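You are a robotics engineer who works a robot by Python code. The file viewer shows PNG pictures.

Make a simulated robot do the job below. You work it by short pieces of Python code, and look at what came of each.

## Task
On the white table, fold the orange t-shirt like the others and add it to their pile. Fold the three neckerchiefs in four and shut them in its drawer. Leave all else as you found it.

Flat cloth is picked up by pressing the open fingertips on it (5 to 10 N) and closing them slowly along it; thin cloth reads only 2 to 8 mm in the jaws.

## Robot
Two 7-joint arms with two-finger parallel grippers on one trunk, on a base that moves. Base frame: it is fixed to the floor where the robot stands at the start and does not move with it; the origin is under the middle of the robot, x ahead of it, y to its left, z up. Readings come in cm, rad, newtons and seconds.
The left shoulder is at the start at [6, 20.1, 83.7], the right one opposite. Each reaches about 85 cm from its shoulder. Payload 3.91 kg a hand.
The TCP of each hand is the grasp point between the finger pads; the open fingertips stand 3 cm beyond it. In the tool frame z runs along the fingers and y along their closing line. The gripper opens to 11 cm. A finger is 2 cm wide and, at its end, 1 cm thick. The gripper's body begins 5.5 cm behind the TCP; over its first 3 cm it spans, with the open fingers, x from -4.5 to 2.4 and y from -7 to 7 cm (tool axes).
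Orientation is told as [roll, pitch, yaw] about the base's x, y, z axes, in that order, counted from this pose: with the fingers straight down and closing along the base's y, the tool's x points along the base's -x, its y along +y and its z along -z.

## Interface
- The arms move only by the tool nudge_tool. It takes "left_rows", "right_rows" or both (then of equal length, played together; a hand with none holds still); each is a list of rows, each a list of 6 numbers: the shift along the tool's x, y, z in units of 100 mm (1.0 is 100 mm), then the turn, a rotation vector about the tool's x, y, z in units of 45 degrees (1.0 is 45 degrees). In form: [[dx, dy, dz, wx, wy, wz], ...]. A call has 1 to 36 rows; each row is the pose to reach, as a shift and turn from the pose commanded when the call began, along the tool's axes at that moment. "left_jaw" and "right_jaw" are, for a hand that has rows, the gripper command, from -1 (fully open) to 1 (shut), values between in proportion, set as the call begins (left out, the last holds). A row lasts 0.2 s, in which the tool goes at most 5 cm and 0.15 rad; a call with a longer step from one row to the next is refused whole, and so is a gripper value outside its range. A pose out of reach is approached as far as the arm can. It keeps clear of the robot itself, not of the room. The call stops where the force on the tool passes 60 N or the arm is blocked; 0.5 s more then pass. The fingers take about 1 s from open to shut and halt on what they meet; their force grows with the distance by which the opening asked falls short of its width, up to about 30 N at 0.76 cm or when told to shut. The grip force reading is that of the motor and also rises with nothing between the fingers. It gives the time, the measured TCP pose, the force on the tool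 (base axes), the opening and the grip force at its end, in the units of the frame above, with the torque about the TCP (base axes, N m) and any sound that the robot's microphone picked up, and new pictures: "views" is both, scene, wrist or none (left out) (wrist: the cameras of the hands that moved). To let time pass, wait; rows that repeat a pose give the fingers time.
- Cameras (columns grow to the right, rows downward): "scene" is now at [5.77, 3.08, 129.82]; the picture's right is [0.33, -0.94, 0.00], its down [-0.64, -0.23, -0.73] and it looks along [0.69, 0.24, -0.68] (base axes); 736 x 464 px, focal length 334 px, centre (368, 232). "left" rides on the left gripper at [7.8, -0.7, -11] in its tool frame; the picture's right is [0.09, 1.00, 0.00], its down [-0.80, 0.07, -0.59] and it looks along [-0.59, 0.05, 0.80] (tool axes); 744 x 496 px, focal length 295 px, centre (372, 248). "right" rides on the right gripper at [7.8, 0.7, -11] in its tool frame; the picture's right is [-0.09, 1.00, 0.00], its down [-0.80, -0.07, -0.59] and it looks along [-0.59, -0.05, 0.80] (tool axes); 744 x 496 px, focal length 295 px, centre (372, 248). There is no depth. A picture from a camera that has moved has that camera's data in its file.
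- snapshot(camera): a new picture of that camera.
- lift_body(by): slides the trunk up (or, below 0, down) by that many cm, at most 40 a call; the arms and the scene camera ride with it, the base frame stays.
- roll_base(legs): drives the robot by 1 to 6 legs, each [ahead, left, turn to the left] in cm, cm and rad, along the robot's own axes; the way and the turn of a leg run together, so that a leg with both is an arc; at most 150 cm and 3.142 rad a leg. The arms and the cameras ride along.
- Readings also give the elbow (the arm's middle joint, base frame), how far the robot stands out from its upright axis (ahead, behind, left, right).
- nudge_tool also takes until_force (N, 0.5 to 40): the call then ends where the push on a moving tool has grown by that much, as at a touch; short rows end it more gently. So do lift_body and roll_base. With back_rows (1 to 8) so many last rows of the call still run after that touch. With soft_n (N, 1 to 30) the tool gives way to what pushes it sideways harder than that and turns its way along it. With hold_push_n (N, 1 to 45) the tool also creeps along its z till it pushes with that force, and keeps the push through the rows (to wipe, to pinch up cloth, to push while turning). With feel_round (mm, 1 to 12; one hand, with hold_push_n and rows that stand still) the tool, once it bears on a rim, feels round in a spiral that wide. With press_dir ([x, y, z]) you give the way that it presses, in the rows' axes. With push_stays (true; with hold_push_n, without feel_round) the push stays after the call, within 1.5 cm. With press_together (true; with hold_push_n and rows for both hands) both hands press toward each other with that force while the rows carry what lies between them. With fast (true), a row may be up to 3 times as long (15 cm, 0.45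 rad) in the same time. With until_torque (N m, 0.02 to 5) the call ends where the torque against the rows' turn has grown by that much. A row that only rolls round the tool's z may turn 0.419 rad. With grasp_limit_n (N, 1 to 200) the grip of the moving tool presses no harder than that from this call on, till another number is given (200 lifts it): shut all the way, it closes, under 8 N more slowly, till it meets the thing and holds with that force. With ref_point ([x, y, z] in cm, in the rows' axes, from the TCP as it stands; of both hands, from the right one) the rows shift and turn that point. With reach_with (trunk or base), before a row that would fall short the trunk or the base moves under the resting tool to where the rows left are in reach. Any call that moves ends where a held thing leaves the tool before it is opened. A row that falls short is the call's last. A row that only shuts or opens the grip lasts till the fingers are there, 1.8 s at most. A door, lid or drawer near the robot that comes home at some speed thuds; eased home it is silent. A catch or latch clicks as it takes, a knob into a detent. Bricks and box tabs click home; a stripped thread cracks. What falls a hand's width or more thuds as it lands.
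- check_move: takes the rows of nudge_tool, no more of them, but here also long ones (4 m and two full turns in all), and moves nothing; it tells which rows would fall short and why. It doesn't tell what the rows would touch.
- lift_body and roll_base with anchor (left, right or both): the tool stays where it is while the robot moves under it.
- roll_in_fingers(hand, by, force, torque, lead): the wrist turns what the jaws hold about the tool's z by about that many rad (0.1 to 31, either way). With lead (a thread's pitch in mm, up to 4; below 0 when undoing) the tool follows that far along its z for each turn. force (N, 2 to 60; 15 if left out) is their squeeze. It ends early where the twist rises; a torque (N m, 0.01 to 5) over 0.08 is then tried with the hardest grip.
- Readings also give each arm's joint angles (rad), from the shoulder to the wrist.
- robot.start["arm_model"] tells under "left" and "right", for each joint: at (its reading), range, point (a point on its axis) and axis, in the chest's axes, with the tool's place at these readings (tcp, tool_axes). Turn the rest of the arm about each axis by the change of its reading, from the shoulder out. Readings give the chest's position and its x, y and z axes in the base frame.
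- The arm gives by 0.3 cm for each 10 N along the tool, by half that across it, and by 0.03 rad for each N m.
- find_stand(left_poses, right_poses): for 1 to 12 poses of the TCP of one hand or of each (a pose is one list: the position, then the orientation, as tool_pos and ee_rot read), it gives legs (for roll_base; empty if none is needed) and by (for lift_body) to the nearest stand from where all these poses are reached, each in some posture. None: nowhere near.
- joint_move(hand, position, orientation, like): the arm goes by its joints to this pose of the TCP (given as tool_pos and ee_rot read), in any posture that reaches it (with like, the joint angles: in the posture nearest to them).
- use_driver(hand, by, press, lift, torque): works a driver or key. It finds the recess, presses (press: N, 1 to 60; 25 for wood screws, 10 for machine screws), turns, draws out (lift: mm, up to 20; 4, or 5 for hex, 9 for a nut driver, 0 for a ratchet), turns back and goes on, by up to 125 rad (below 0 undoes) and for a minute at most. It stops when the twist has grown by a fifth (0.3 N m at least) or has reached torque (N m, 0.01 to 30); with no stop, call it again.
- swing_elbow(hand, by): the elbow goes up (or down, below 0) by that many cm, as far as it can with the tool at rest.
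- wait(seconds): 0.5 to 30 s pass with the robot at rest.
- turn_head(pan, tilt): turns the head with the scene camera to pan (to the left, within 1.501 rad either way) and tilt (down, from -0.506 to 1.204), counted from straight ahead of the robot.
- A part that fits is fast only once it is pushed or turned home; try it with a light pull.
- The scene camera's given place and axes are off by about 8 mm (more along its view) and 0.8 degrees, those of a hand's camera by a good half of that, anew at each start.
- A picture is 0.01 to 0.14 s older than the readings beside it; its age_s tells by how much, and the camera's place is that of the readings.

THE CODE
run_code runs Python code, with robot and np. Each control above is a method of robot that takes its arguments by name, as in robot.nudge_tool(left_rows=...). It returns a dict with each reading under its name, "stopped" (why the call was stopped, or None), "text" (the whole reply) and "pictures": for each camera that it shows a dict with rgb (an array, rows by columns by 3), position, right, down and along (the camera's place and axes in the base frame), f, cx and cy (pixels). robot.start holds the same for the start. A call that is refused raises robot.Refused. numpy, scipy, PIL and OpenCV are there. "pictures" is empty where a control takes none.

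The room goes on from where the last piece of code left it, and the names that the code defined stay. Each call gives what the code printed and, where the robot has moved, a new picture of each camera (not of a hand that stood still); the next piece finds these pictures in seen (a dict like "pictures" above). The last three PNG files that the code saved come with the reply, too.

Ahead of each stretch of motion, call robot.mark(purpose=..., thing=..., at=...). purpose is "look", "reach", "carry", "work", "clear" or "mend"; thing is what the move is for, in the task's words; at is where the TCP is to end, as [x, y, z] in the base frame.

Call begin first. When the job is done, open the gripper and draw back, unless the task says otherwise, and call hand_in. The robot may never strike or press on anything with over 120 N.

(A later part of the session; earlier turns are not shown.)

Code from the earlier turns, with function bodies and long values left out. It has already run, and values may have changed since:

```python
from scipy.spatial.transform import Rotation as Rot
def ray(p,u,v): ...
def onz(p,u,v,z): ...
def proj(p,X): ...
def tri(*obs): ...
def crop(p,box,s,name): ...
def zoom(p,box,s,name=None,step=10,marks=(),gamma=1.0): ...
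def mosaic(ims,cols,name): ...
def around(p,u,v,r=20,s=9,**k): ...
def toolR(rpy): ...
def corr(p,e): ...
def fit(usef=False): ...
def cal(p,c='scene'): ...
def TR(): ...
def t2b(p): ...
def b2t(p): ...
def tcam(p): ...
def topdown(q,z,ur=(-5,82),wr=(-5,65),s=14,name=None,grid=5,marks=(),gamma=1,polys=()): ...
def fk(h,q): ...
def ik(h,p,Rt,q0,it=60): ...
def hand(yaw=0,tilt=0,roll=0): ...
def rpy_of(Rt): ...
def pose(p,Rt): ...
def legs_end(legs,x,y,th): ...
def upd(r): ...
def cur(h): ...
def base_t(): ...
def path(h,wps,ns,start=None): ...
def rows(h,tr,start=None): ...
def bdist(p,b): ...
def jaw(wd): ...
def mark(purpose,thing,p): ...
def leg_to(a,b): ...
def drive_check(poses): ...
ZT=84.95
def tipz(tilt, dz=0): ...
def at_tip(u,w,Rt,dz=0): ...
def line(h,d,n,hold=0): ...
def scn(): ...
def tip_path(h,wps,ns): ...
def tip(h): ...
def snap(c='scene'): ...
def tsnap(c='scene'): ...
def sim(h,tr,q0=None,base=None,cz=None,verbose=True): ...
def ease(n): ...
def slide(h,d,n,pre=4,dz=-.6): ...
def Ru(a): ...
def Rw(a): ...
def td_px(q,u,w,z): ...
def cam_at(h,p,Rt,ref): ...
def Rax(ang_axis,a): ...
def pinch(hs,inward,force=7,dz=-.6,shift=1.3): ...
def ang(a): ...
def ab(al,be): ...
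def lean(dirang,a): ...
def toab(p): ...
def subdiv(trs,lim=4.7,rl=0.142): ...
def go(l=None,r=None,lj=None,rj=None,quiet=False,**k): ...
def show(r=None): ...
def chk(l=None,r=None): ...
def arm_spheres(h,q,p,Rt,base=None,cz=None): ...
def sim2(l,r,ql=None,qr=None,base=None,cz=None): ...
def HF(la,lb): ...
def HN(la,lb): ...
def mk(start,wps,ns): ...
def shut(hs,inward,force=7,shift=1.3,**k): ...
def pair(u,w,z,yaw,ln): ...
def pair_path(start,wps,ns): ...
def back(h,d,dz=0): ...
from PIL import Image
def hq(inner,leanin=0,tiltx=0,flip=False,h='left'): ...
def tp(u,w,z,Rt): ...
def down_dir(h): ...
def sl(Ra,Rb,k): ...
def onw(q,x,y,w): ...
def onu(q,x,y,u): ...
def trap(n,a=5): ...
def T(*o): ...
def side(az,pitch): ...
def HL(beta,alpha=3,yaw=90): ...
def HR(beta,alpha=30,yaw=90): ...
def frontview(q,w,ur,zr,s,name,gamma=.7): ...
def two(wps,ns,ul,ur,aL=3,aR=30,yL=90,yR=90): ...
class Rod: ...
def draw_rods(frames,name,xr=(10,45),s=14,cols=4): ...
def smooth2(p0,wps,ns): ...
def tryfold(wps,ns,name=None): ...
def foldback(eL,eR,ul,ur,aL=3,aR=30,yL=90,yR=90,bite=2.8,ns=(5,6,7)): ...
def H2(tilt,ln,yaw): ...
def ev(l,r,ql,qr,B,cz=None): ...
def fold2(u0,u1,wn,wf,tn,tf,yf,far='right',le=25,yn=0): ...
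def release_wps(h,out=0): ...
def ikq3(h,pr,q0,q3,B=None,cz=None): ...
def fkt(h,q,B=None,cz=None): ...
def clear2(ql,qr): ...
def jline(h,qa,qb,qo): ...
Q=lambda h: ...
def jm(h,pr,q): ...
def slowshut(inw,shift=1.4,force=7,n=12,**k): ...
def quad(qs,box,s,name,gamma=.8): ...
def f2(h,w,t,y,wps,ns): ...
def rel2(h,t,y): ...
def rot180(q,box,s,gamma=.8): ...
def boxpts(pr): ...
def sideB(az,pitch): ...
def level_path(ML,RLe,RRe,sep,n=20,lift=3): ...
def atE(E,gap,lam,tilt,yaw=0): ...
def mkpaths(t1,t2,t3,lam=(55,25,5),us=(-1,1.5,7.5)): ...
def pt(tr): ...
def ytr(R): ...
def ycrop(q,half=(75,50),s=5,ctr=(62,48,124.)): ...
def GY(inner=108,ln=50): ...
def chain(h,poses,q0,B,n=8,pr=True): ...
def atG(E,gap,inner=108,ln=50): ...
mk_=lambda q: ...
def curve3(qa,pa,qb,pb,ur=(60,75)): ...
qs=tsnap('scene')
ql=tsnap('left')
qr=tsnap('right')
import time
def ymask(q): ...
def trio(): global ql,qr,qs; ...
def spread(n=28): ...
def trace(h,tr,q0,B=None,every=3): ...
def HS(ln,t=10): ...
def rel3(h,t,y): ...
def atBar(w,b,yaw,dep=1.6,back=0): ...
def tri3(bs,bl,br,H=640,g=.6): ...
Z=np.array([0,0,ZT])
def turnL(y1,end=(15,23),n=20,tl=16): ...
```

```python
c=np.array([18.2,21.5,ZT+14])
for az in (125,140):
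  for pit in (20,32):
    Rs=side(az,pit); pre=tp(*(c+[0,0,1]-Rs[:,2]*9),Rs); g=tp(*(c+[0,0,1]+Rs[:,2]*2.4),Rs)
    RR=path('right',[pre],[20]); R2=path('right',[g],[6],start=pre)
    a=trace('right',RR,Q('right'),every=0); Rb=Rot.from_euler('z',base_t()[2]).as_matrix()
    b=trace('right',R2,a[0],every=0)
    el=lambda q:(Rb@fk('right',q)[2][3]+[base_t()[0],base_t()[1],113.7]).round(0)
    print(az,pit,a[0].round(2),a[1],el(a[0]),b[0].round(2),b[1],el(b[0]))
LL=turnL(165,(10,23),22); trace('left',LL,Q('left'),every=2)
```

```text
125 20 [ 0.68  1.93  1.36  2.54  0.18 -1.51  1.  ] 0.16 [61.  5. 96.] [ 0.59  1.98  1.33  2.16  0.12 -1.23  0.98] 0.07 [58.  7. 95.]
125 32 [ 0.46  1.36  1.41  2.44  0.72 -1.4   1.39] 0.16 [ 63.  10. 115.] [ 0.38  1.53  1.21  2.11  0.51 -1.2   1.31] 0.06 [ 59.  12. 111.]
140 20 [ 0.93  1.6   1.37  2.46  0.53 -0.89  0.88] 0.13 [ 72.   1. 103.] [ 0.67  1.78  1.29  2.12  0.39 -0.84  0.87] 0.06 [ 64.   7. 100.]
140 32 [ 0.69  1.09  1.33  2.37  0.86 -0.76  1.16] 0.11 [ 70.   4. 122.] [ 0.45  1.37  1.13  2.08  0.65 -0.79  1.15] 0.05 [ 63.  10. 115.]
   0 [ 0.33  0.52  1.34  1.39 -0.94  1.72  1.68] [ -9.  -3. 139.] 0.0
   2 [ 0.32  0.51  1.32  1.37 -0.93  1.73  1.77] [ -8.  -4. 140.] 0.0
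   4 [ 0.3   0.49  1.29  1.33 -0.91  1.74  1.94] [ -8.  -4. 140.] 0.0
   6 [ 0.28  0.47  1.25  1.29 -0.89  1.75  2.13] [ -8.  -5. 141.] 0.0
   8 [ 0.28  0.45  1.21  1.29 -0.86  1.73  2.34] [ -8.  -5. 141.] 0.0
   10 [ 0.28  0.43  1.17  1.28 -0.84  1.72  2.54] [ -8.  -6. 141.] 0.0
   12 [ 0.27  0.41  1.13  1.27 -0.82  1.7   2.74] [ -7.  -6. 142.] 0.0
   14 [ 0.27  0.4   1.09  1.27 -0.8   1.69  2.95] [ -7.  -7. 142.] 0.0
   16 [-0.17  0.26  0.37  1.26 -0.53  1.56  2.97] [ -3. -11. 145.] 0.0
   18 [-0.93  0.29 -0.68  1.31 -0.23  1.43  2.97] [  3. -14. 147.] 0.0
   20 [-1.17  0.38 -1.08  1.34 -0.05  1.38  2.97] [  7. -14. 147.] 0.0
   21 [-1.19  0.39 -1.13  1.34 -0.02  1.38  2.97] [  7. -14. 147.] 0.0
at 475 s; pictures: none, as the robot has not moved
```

```python
Rs=side(138,31); pre=tp(*(c+[0,0,1]-Rs[:,2]*9),Rs)
LL=turnL(165,(10,23),24); p0,R0_=cur('right'); RR=[(p0+(pre[0]-p0)*k,sl(R0_,Rs,k)) for k in trap(24,4)]
sim2(LL,RR)
ck=robot.check_move(left_rows=rows('left',LL),right_rows=rows('right',RR))['text']; print(ck[:300])
if 'every row' in ck:
    mark('reach','teal neckerchief (second corner)',pre[0])
    go(LL,RR)
    upd(robot.wait(seconds=1.5)); trio(); zoom(qs,(230,220,430,420),4.5,'a.png',step=20,gamma=.7)
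```

```text
left ikerr 0.00 reach 50..53 dq 0.51 j6 1.38..1.75 {} q [-1.19  0.39 -1.13  1.34 -0.02  1.38  2.97]
right ikerr 0.00 reach 24..37 dq 0.12 j6 -0.88..0.91 {} q [ 0.69  1.18  1.36  2.4   0.81 -0.88  1.18]
arms (19.3, 'bo', 'cam', 23) j7 [1.67 0.55] [2.97 1.18]
every row is in reach
left tip [10.05 22.96 42.29] ytr [165. -16.  -4.] F [ 0.2 -0.1 -0.2] jaw 0.18 17.9 elb [  6. -15. 147.] q [-1.17  0.35 -1.06  1.36 -0.08  1.37  3.02]
right tip [23.88 16.35 19.68] ytr [-133.  -59.   -0.] F [-0.8  0.8  0.7] jaw 2.29 0.0 elb [ 70.   5. 119.] q [ 0.66  1.18  1.36  2.4   0.8  -0.9   1.2 ]
t 480.6 base [ 26.617 -25.138   1.568] chest z 113.66
at 482 s; pictures: scene, right, left, a.png
```

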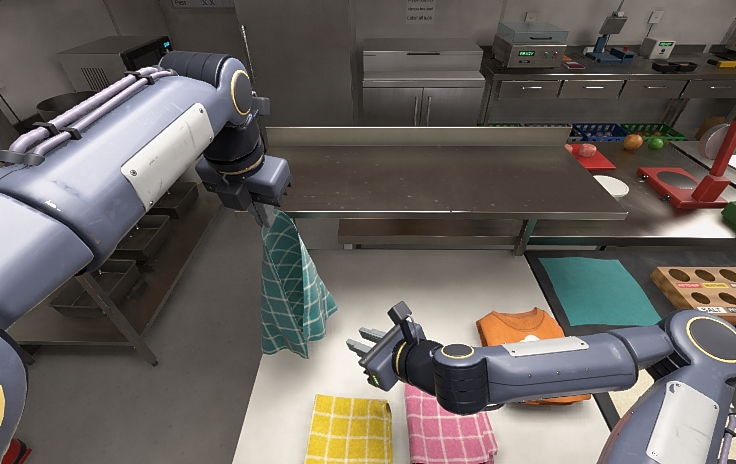

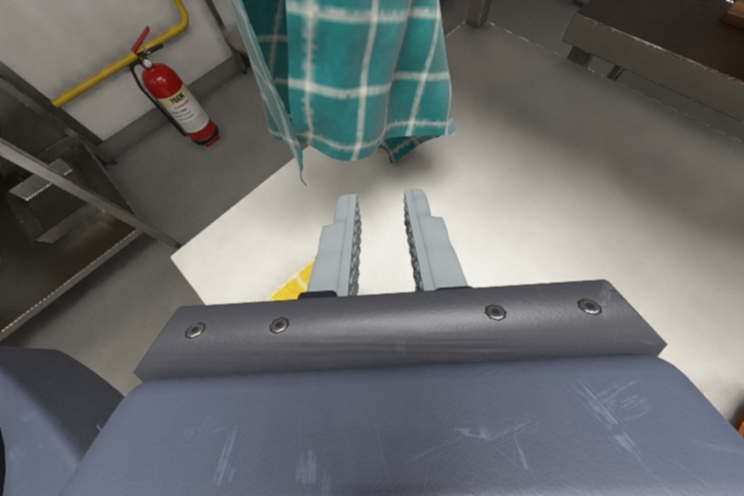

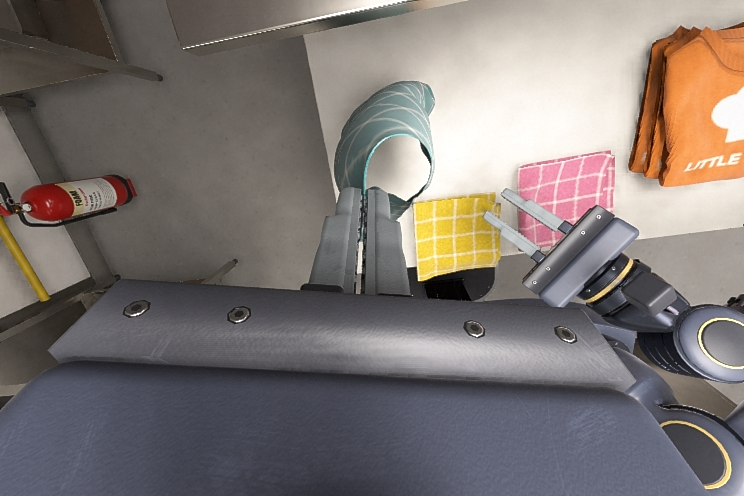

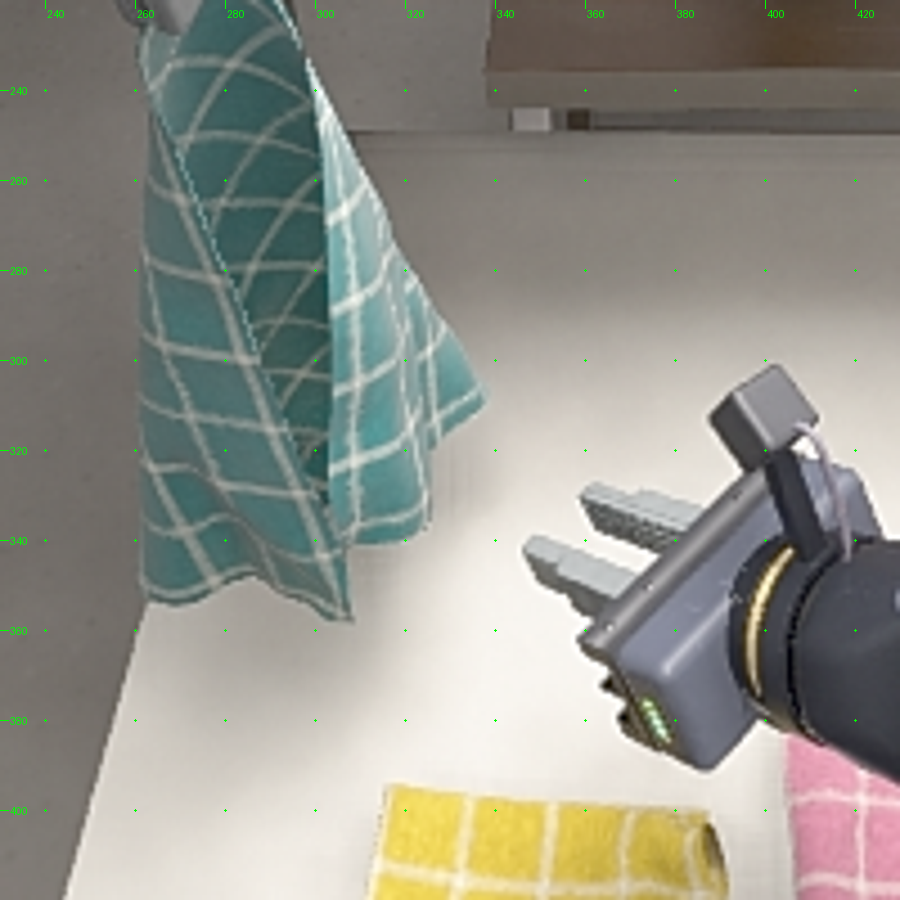

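```python
Cn=T((qs,308.3,358.3),(qr,306,184),(ql,411,204))-Z; print(Cn.round(1))
u,w,z=tip('left'); p0,Rl0=cur('left')
n=36; ks=trap(n,6); y1=-180
LL=[tp(u+(14-u)*k,w+(22-w)*k,ZT+z+4.2*min(1,(i+1)/4,(n-1-i)/4),Ru(16)@hand(165+(y1-165)*k)) for i,k in enumerate(ks)]
cN=np.r_[np.array([14,22])+Rot.from_euler('z',np.radians(15)).as_matrix()[:2,:2]@(Cn[:2]-[u,w]),ZT+Cn[2]]; print(cN.round(1))
Rs=side(152,30); pre=tp(*(cN+[0,0,1]-Rs[:,2]*9.5),Rs); pr0,R0_=cur('right')
RR=[(pr0+(pre[0]-pr0)*k,sl(R0_,Rs,k)) for k in np.r_[trap(14,3),np.ones(n-14)]]
trace('left',LL,Q('left'),every=5); sim2(LL,RR)
rl=[[float(x) for x in np.r_[Rl0.T@(p-p0)/10,0,0,0]] for p,R in LL]
ang=np.unwrap([Rot.from_matrix(Rl0.T@R).as_rotvec()[2] for p,R in LL])
for r_,a in zip(rl,ang): r_[5]=float(a/(np.pi/4))
print(np.round(rl[-1],2),np.abs(np.diff(ang)).max(), np.degrees(np.linalg.norm(Rot.from_matrix(Rl0.T@(Ru(16)@hand(165))).as_rotvec())))
print(robot.check_move(left_rows=rl,right_rows=rows('right',RR))['text'][:300])
```

```text
[14.08 16.17 97.35] [[0.3, -0.4], [-2.1, 1.0], [-0.1, -0.8]]
[14.1 16.2 12.4]
[19.7 16.5 97.3]
   0 [-1.15  0.37 -1.06  1.31 -0.06  1.41  2.97] [  6. -14. 147.] 0.0
   5 [-1.07  0.36 -0.93  1.19 -0.11  1.52  2.44] [  6. -14. 147.] 0.0
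   10 [-0.98  0.32 -0.74  1.19 -0.19  1.53  1.51] [  4. -13. 147.] 0.0
   15 [-0.89  0.3  -0.57  1.19 -0.25  1.54  0.56] [  3. -13. 147.] 0.0
   20 [-0.8   0.29 -0.42  1.19 -0.31  1.55 -0.39] [  2. -13. 147.] 0.0
   25 [-0.72  0.29 -0.29  1.19 -0.35  1.56 -1.35] [  1. -12. 146.] 0.0
   30 [-0.65  0.28 -0.16  1.2  -0.39  1.57 -2.28] [  1. -12. 146.] 0.0
   35 [-0.59  0.26 -0.12  1.36 -0.41  1.44 -2.67] [ -0. -12. 146.] 0.0
left ikerr 0.00 reach 51..54 dq 0.19 j6 1.41..1.57 {} q [-0.59  0.26 -0.12  1.36 -0.41  1.44 -2.67]
right ikerr 0.00 reach 23..24 dq 0.05 j6 -0.87..-0.41 {} q [ 0.94  1.03  1.29  2.44  0.96 -0.41  0.84]
arms (20.1, 'bo', 'cam', 0) j7 [-2.67  0.84] [2.97 1.18]
[ 0.01  0.41 -0.03  0.    0.    7.68] 0.2007250984966924 0.4736526555605794
every row is in reach
at 483 s; pictures: scene
```

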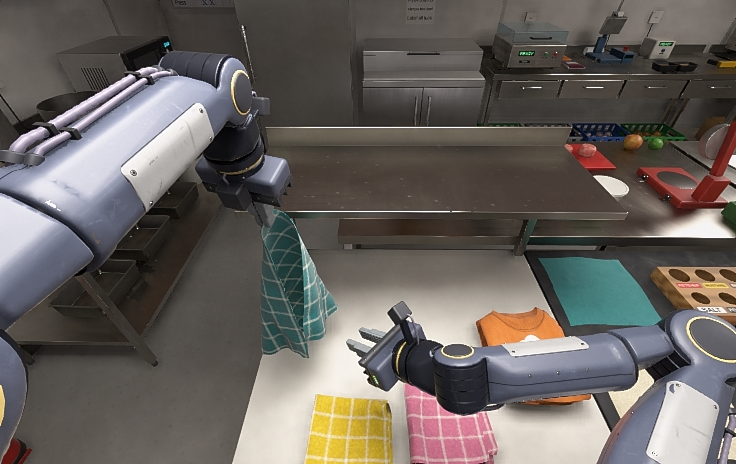

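```python
LL=[tp(u+(11-u)*k,w+(23-w)*k,ZT+z+4.2*min(1,(i+1)/4,(n-1-i)/4),Ru(16)@hand(165+(y1-165)*k)) for i,k in enumerate(ks)]
cN=np.r_[np.array([11,23])+Rot.from_euler('z',np.radians(15)).as_matrix()[:2,:2]@(Cn[:2]-[u,w]),ZT+Cn[2]]
pre=tp(*(cN+[0,0,1]-Rs[:,2]*9.5),Rs); RR=[(pr0+(pre[0]-pr0)*k,sl(R0_,Rs,k)) for k in np.r_[trap(14,3),np.ones(n-14)]]
rl=[[float(x) for x in np.r_[Rl0.T@(p-p0)/10,0,0,a/(np.pi/4)]] for (p,R),a in zip(LL,ang)]
sim2(LL,RR)
mark('mend','teal neckerchief (turn the corner to the right hand)',LL[-1][0])
upd(robot.nudge_tool(left_rows=rl,right_rows=rows('right',RR),fast=True)); show()
upd(robot.wait(seconds=1.5)); trio(); zoom(qs,(230,220,430,420),4.5,'a.png',step=20,gamma=.7)
```

```text
left ikerr 0.00 reach 51..54 dq 0.20 j6 1.41..1.57 {} q [-0.54  0.25 -0.14  1.34 -0.39  1.44 -2.75]
right ikerr 0.00 reach 24..24 dq 0.03 j6 -0.87..-0.52 {} q [ 0.81  1.12  1.28  2.39  0.91 -0.52  0.91]
arms (20.1, 'bo', 'cam', 0) j7 [-2.75  0.91] [2.97 1.18]
left tip [11.03 23.02 42.31] ytr [180. -16.   0.] F [ 0.2 -0.1 -0.1] jaw 0.18 17.8 elb [ -1. -12. 146.] q [-0.51  0.23 -0.11  1.35 -0.4   1.44 -2.76]
right tip [23.97 13.66 18.17] ytr [-117.  -60.    0.] F [-0.4  0.8  1.1] jaw 2.29 0.1 elb [ 73.   2. 120.] q [ 0.79  1.11  1.28  2.4   0.89 -0.53  0.93]
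t 491.3 base [ 26.617 -25.138   1.568] chest z 113.65
at 493 s; pictures: scene, right, left, a.png
```

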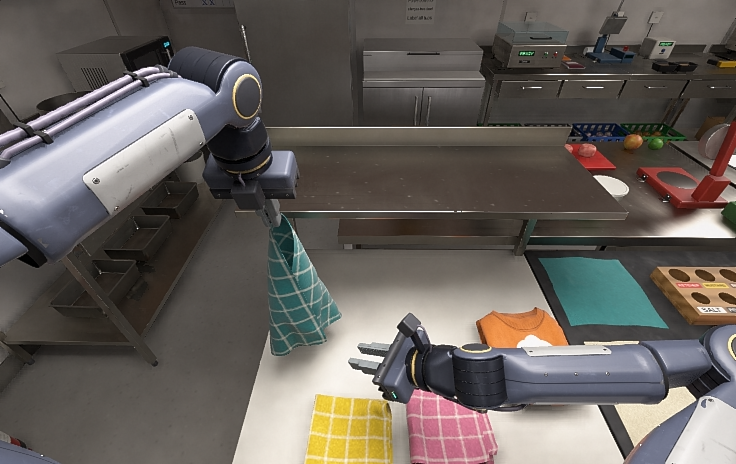

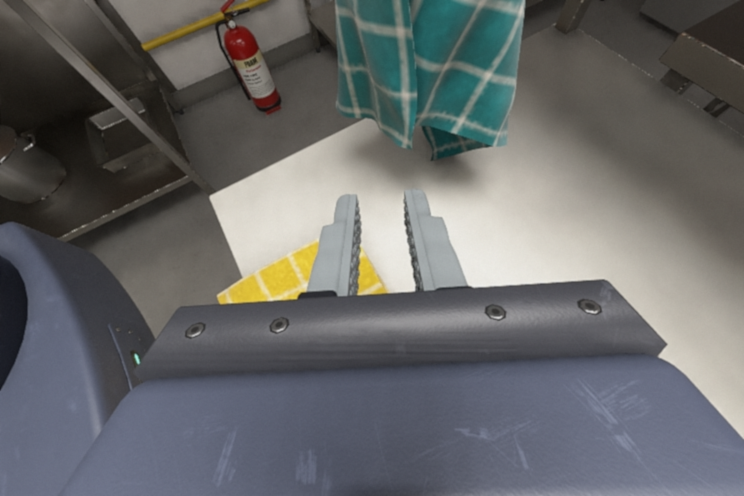

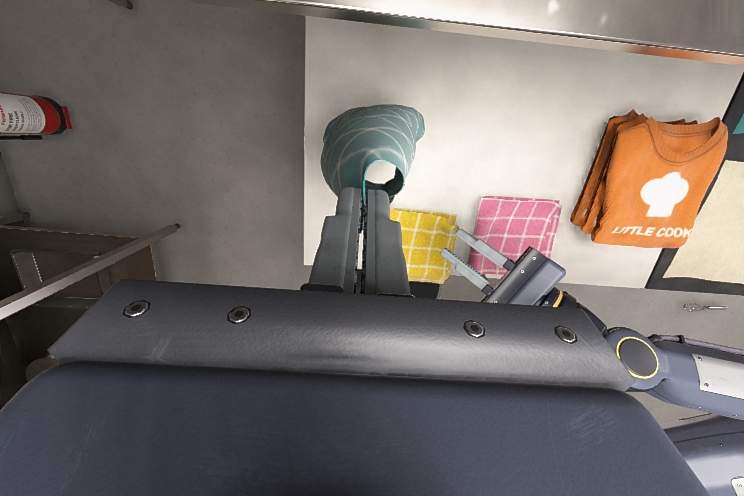

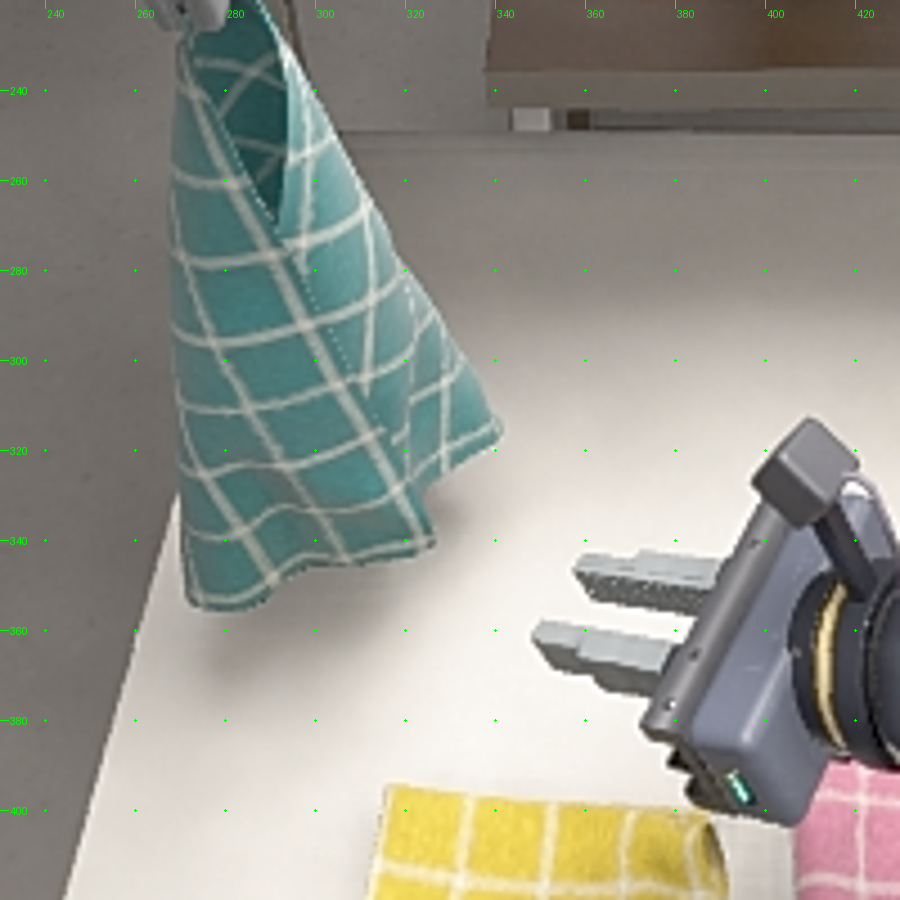

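```python
time.sleep(1); trio()
tri3((285,300,350,365),(370,100,440,210),(360,60,470,170),H=660).save('a.png')
```

```text
at 494 s; pictures: a.png
```

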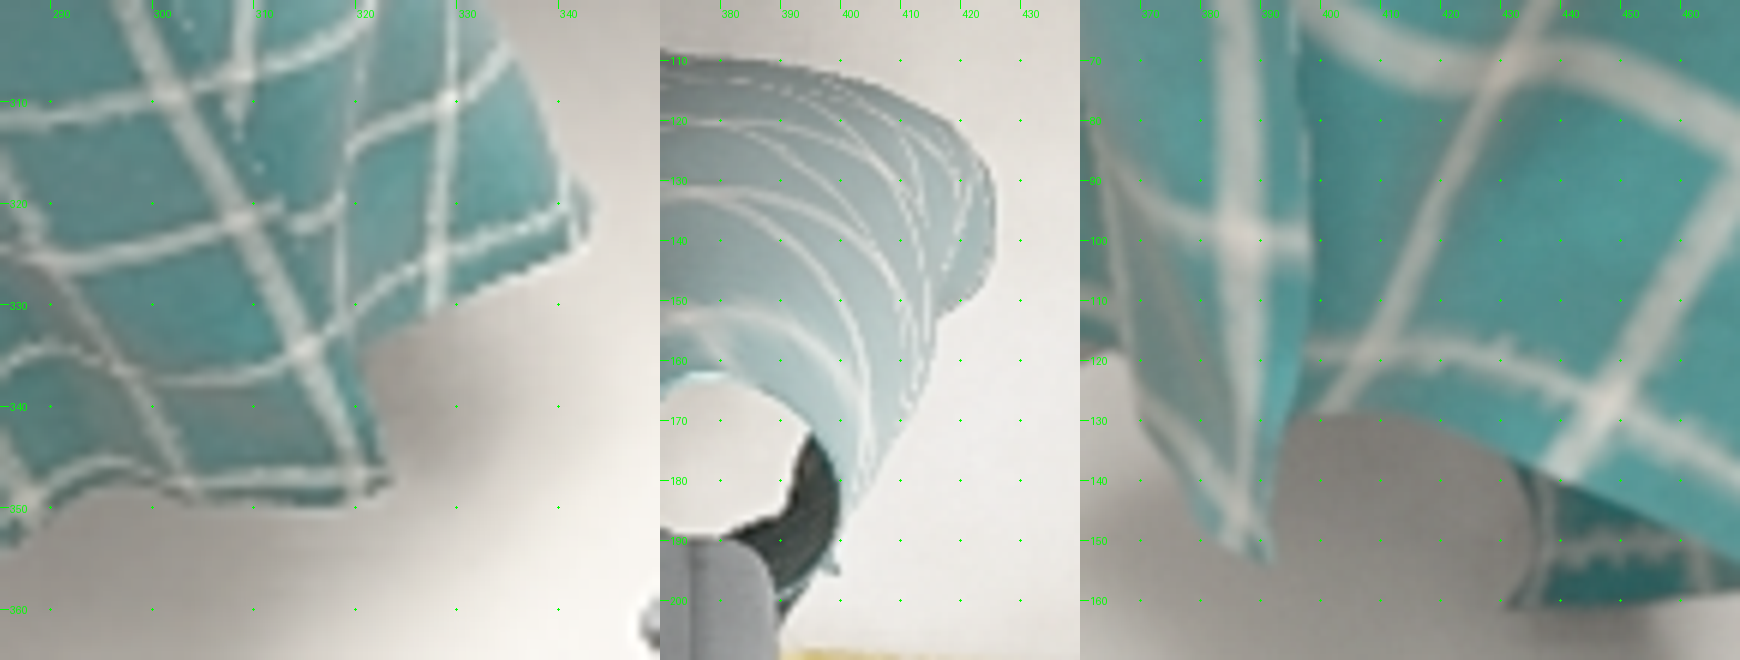

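```python
print([(onz(qr,431,161,ZT+h)-Z).round(1) for h in (0,1,2,3)])
prev=None; ims=[]
for i in range(3):
    upd(robot.wait(seconds=1.0)); q=tsnap('right'); ims.append(zoom(q,(350,80,490,180),4,None,step=20,gamma=.6))
M=Image.new('RGB',(560*3,400))
for i,im in enumerate(ims): M.paste(im,(560*i,0))
M.save('b.png')
trio(); tri3((285,300,350,365),(370,100,440,210),(360,60,470,170),H=660).save('a.png')
```

```text
[array([11.6, 27.8,  0. ]), array([12.2, 27.2,  1. ]), array([12.8, 26.7,  2. ]), array([13.5, 26.1,  3. ])]
at 497 s; pictures: scene, b.png, a.png
```

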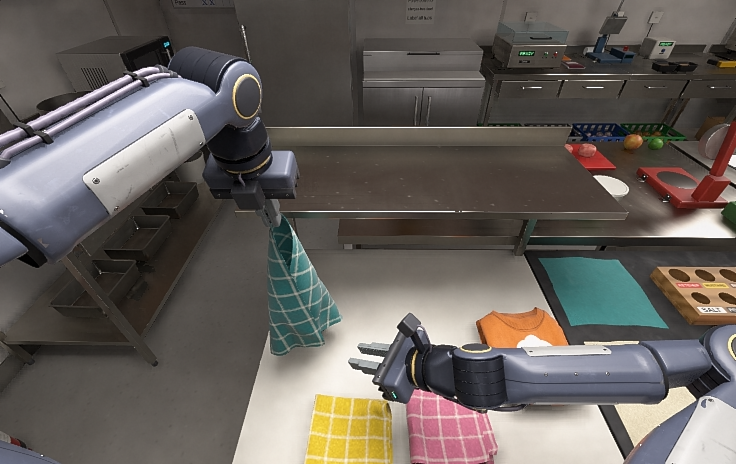

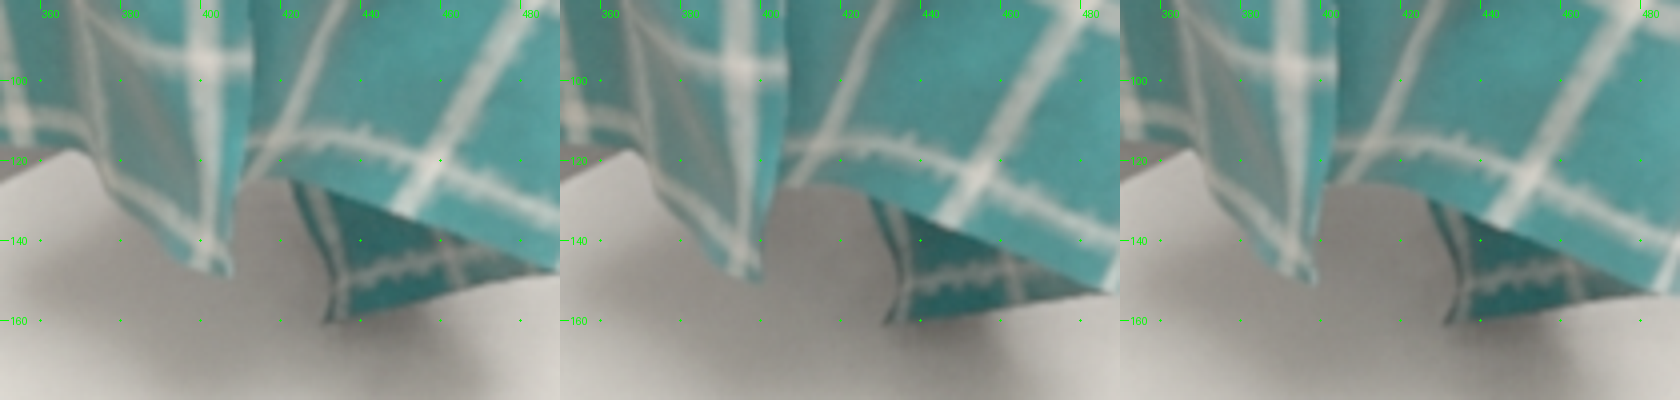

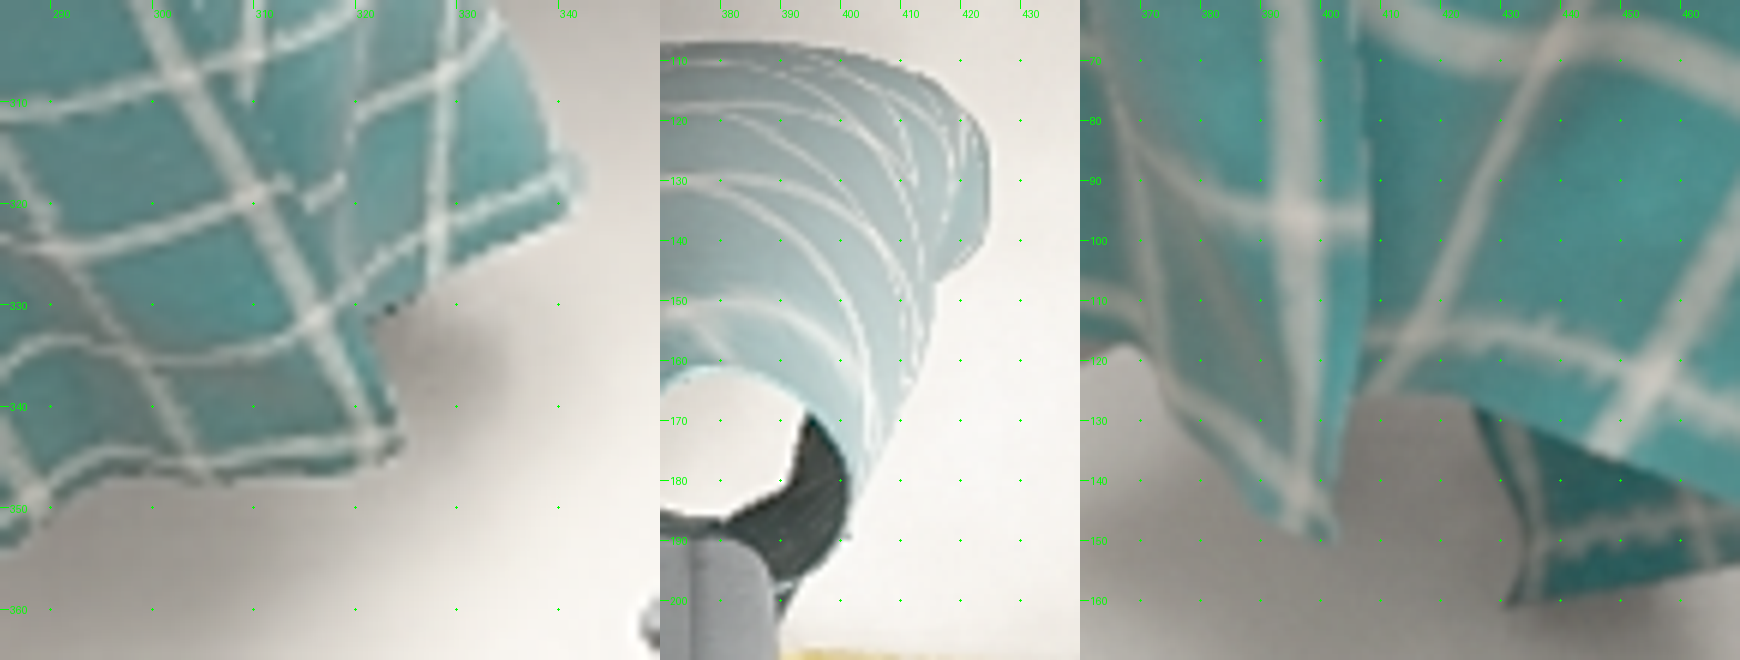

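```python
def TT(nm,*o):
    X=tri(*o); X=X[0] if isinstance(X,tuple) else X; print(nm,(X-Z).round(1),[np.round(np.array(proj(q,X))-[a,b],1).tolist() for q,a,b in o],'L',np.round(proj(ql,X))); return X
Cn=TT('corner',(qs,325,344),(qr,403,151),(ql,401.7,189.5))
TT('corner2',(qs,325,344),(qr,403,151))
X11=TT('x11',(qs,321.5,343.3),(qr,396,143)); X12=TT('x12',(qs,316,331.3),(qr,397,96.5)); X21=TT('x21',(qs,303.5,345.7),(qr,374,123)); X22=TT('x22',(qs,298.5,334.5),(qr,369,84))
TT('edge',(qs,320,329),(qr,408,96))
TT('in1',(qs,328,323.3),(qr,454,124)); TT('in2',(qs,319,329.5),(qr,416,116)); TT('in3',(qs,329,307.5),(qr,490,72)); TT('in4',(qs,320,312),(qr,437,68))
```

```text
corner [17.2 19.4 12.5] [[0.7, -0.4], [-1.6, 0.2], [-0.4, -0.4]] L [401. 189.]
corner2 [17.  19.6 12.1] [[-0.0, -0.4], [-0.6, 0.8]] L [400. 187.]
x11 [16.3 19.4 12.7] [[0.0, -0.2], [-0.2, 0.3]] L [396. 189.]
x12 [15.5 20.  16.2] [[0.0, -0.4], [-0.6, 0.7]] L [393. 188.]
x21 [12.4 19.5 11.6] [[-0.0, -0.3], [-0.4, 0.6]] L [370. 185.]
x22 [11.8 19.7 15.1] [[0.0, 0.3], [0.5, -0.7]] L [366. 187.]
edge [16.3 20.3 16.6] [[0.1, -0.6], [-1.2, 1.3]] L [399. 187.]
in1 [17.1 24.6 12.3] [[0.1, -0.5], [-1.1, 0.9]] L [405. 153.]
in2 [15.6 21.9 13.7] [[0.0, 0.5], [0.9, -1.0]] L [393. 172.]
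in3 [17.7 26.  16.6] [[0.8, -1.8], [-5.7, 3.5]] L [415. 143.]
in4 [16.  23.3 17.6] [[-0.3, 1.4], [3.5, -3.2]] L [400. 164.]
at 497 s; pictures: none, as the robot has not moved
```

```python
Rs=Ru(-6)@side(180,22); print(Rs[:,0].round(2),Rs[:,2].round(2))
tg=np.array([14.5,19.25,ZT+13.15])
RR=path('right',[tp(*(tg-Rs[:,2]*8.5+[0,-.4,0]),sl(cur('right')[1],Rs,.85)),tp(*(tg-Rs[:,2]*5),Rs),tp(*tg,Rs)],[5,3,5])
sim2([cur('left')]*len(RR),RR)
mark('reach','teal neckerchief (second corner)',RR[-1][0])
go(None,RR)
trio(); tri3((285,305,365,370),(370,140,460,230),(300,110,470,300),H=640).save('a.png')
```

```text
[-0.37  0.1   0.92] [-0.93 -0.04 -0.37]
left ikerr 0.00 reach 51..51 dq 0.02 j6 1.44..1.44 {} q [-0.51  0.25 -0.1   1.34 -0.4   1.44 -2.75]
right ikerr 0.00 reach 27..41 dq 0.36 j6 -0.25..0.66 {} q [0.16 1.06 0.47 1.76 0.93 0.55 0.88]
arms (18.0, 'fi', 'cam', 12) j7 [-2.75  0.64] [-2.75  0.92]
left tip [11.01 22.95 42.34] ytr [180. -16.   0.] F [ 0.  -0.1 -0.1] jaw 0.18 18.2 elb [ -1. -12. 146.] q [-0.51  0.23 -0.1   1.35 -0.4   1.44 -2.75]
right tip [14.53 19.3  13.18] ytr [-105.  -67.  -16.] F [-0.2  0.5  0.9] jaw 2.29 0.0 elb [ 58.  10. 127.] q [0.18 1.07 0.51 1.77 0.9  0.52 0.9 ]
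t 500.9 base [ 26.617 -25.138   1.568] chest z 113.65
at 501 s; pictures: scene, right, a.png
```

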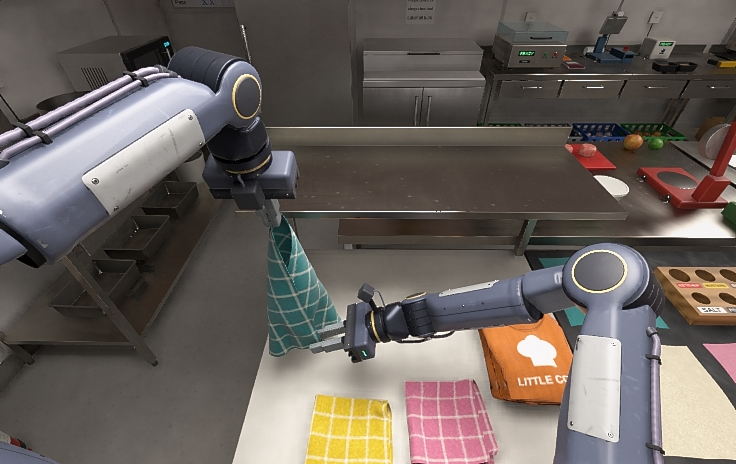

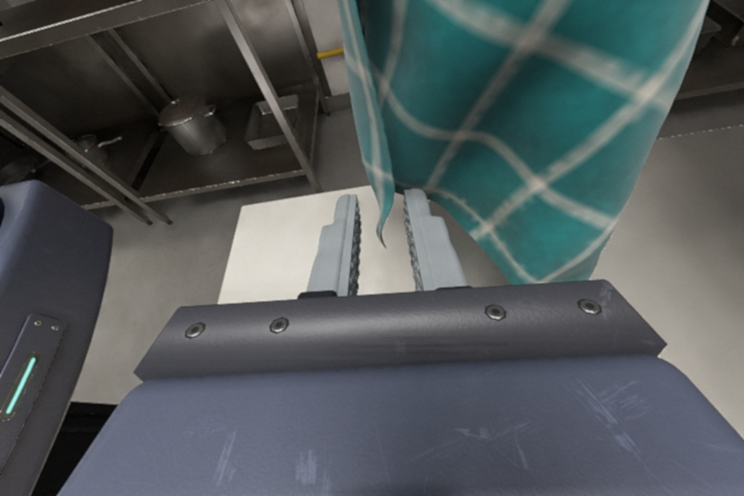

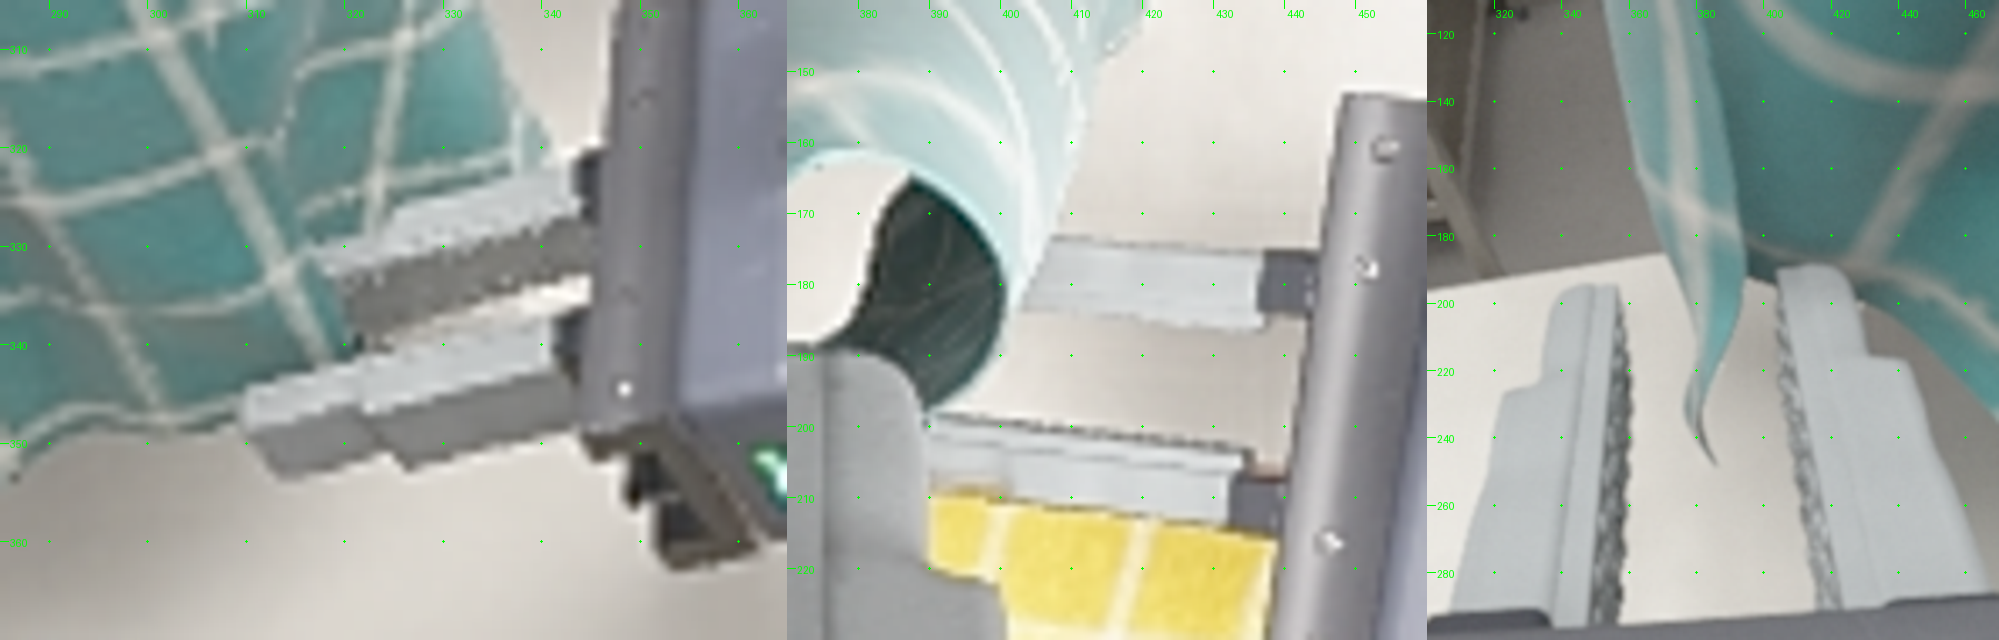

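```python
go(None,[cur('right')],rj=1,grasp_limit_n=20)
UL,UR,W0=3.9,33.9,14.5
def spread2(n=22):
    pl,Rl=cur('left');pr,Rr=cur('right'); tl=pl+Rl@[0,0,3.];tr_=pr+Rr@[0,0,3.]
    M0=(tl+tr_)/2; d0=tr_-tl; s0=np.linalg.norm(d0); d0/=s0
    rv=np.cross(d0,[1,0,0]); rv=rv/np.linalg.norm(rv)*np.arccos(d0[0]); ML=np.array([(UL+UR)/2,W0,121]); l=[];r=[]
    for k in trap(n,4):
        M=M0+(ML-M0)*[k,k**2,k]+[0,0,4.5*np.sin(np.pi*k)]; d=Rot.from_rotvec(rv*k).apply(d0); s=s0+(UR-UL-s0)*k**2-.8*np.sin(np.pi*k)
        l.append(tp(*(M-d*s/2),HL(16-4*k,32*k,-180+90*k))); r.append(tp(*(M+d*s/2),sl(Rr,HR(12,5,-90),k)))
    return l,r,s0
LL,RR,s0=spread2(); print(s0,len(subdiv({'left':LL,'right':RR})['left']))
ql_,qr_=sim2(LL,RR)
e=16.5
A,Bq=[mk(X[-1],[(u_,w_,h_,H(b,a,-90)) for w_,h_,b in [(17.3,31,19),(25.8,23.5,29),(35.8,17,36)]],[5,6,7]) for X,u_,H,a in((LL,UL,HL,30),(RR,UR,HR,8))]
ql2,qr2=sim2(A,Bq,ql_,qr_)
A2,B2_=[mk(X[-1],[(u_,e+x,h_,H(b,a,-90)) for x,h_,b in [(13,12.2,37),(6.9,6.2,38),(2.3,1.9,38)]],[5,6,7]) for X,u_,H,a in((A,UL,HL,28),(Bq,UR,HR,6))]
sim2(A2,B2_,ql2,qr2)
ck=robot.check_move(left_rows=rows('left',LL),right_rows=rows('right',RR))['text']; print(ck[:300])
```

```text
left tip [11.01 22.95 42.34] ytr [180. -16.   0.] F [ 0.2 -0.2 -0.2] jaw 0.18 18.4 elb [ -1. -12. 146.] q [-0.51  0.23 -0.1   1.35 -0.4   1.44 -2.75]
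right tip [14.6  19.31 13.16] ytr [-105.  -67.  -16.] F [-0.7  1.   0.8] jaw 0.18 21.8 elb [ 58.  10. 127.] q [0.18 1.07 0.51 1.77 0.9  0.52 0.9 ]
t 502.9 base [ 26.617 -25.138   1.568] chest z 113.65
29.61627676882863 22
left ikerr 0.00 reach 43..53 dq 0.06 j6 1.32..1.54 {} q [-0.21 -0.03 -0.37  1.71  0.24  1.32 -1.86]
right ikerr 0.00 reach 39..43 dq 0.09 j6 0.54..1.28 {} q [-0.64  0.17 -0.03  1.69 -0.34  1.28  2.24]
arms (18.1, 'fi', 'cam', 0) j7 [-2.74  0.92] [-1.86  2.24]
left ikerr 0.00 reach 39..46 dq 0.08 j6 0.66..1.27 {'shelf': (1.8, 'body', 15)} q [ 0.1   0.62 -0.24  1.59  0.9   0.66 -2.77]
right ikerr 0.00 reach 38..43 dq 0.08 j6 0.25..1.22 {'shelf': (1.7, 'body', 15)} q [-0.45  0.71 -0.25  1.69 -0.67  0.25  2.33]
arms (22.4, 'bo', 'cam', 0) j7 [-2.77  2.23] [-1.89  2.33]
left ikerr 0.00 reach 31..44 dq 0.19 j6 -0.09..0.62 {'shelf': (3.6, 'body', 0), 'top': (3.7, 'body', 17)} q [ 1.21  0.93  0.76  2.17  0.34 -0.09 -2.97]
right ikerr 0.00 reach 27..42 dq 0.09 j6 -0.64..0.19 {'shelf': (3.5, 'body', 0)} q [-1.07  1.28 -0.83  2.28 -0.27 -0.64  2.56]
arms (16.6, 'sh', 'el', 17) j7 [-2.97  2.39] [-2.83  2.57]
every row is in reach
at 503 s; pictures: scene, right
```

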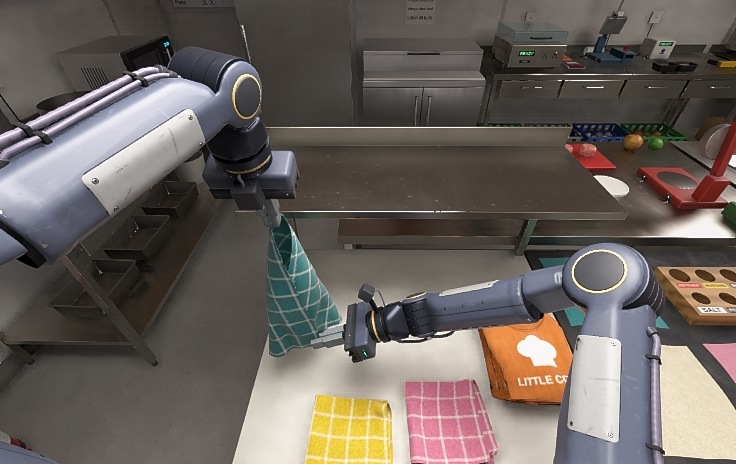

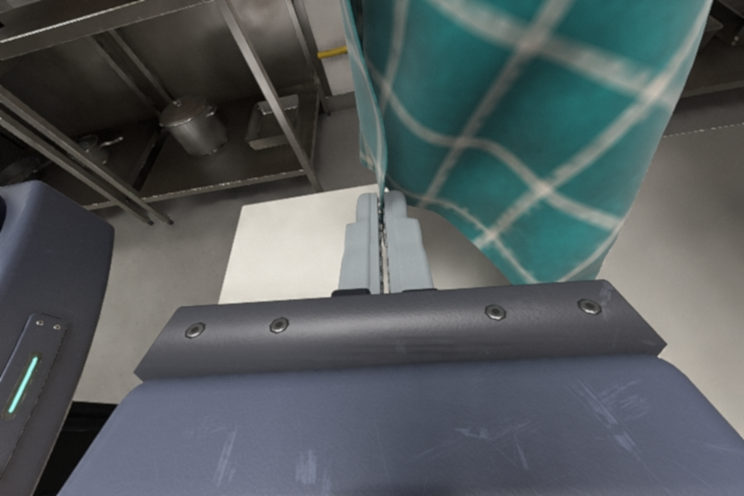

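```python
mark('work','teal neckerchief (spread it)',RR[-1][0])
go(LL,RR)
trio(); frontview(qs,W0,(-5,50),(82,128),18,'a.png')
```

```text
left tip [ 3.85 14.51 35.99] ytr [-97.  31.  14.] F [ 0.3 -0.3  0.3] jaw 0.18 17.8 elb [ -5. -20. 145.] q [-0.18 -0.04 -0.35  1.71  0.24  1.33 -1.87]
right tip [33.85 14.43 35.96] ytr [-89.  -5.  12.] F [-0.6  0.2 -0.1] jaw 0.18 18.0 elb [ 56. -15. 146.] q [-0.65  0.16 -0.02  1.7  -0.35  1.28  2.26]
t 508.0 base [ 26.617 -25.138   1.568] chest z 113.65
at 508 s; pictures: scene, right, left, a.png
```

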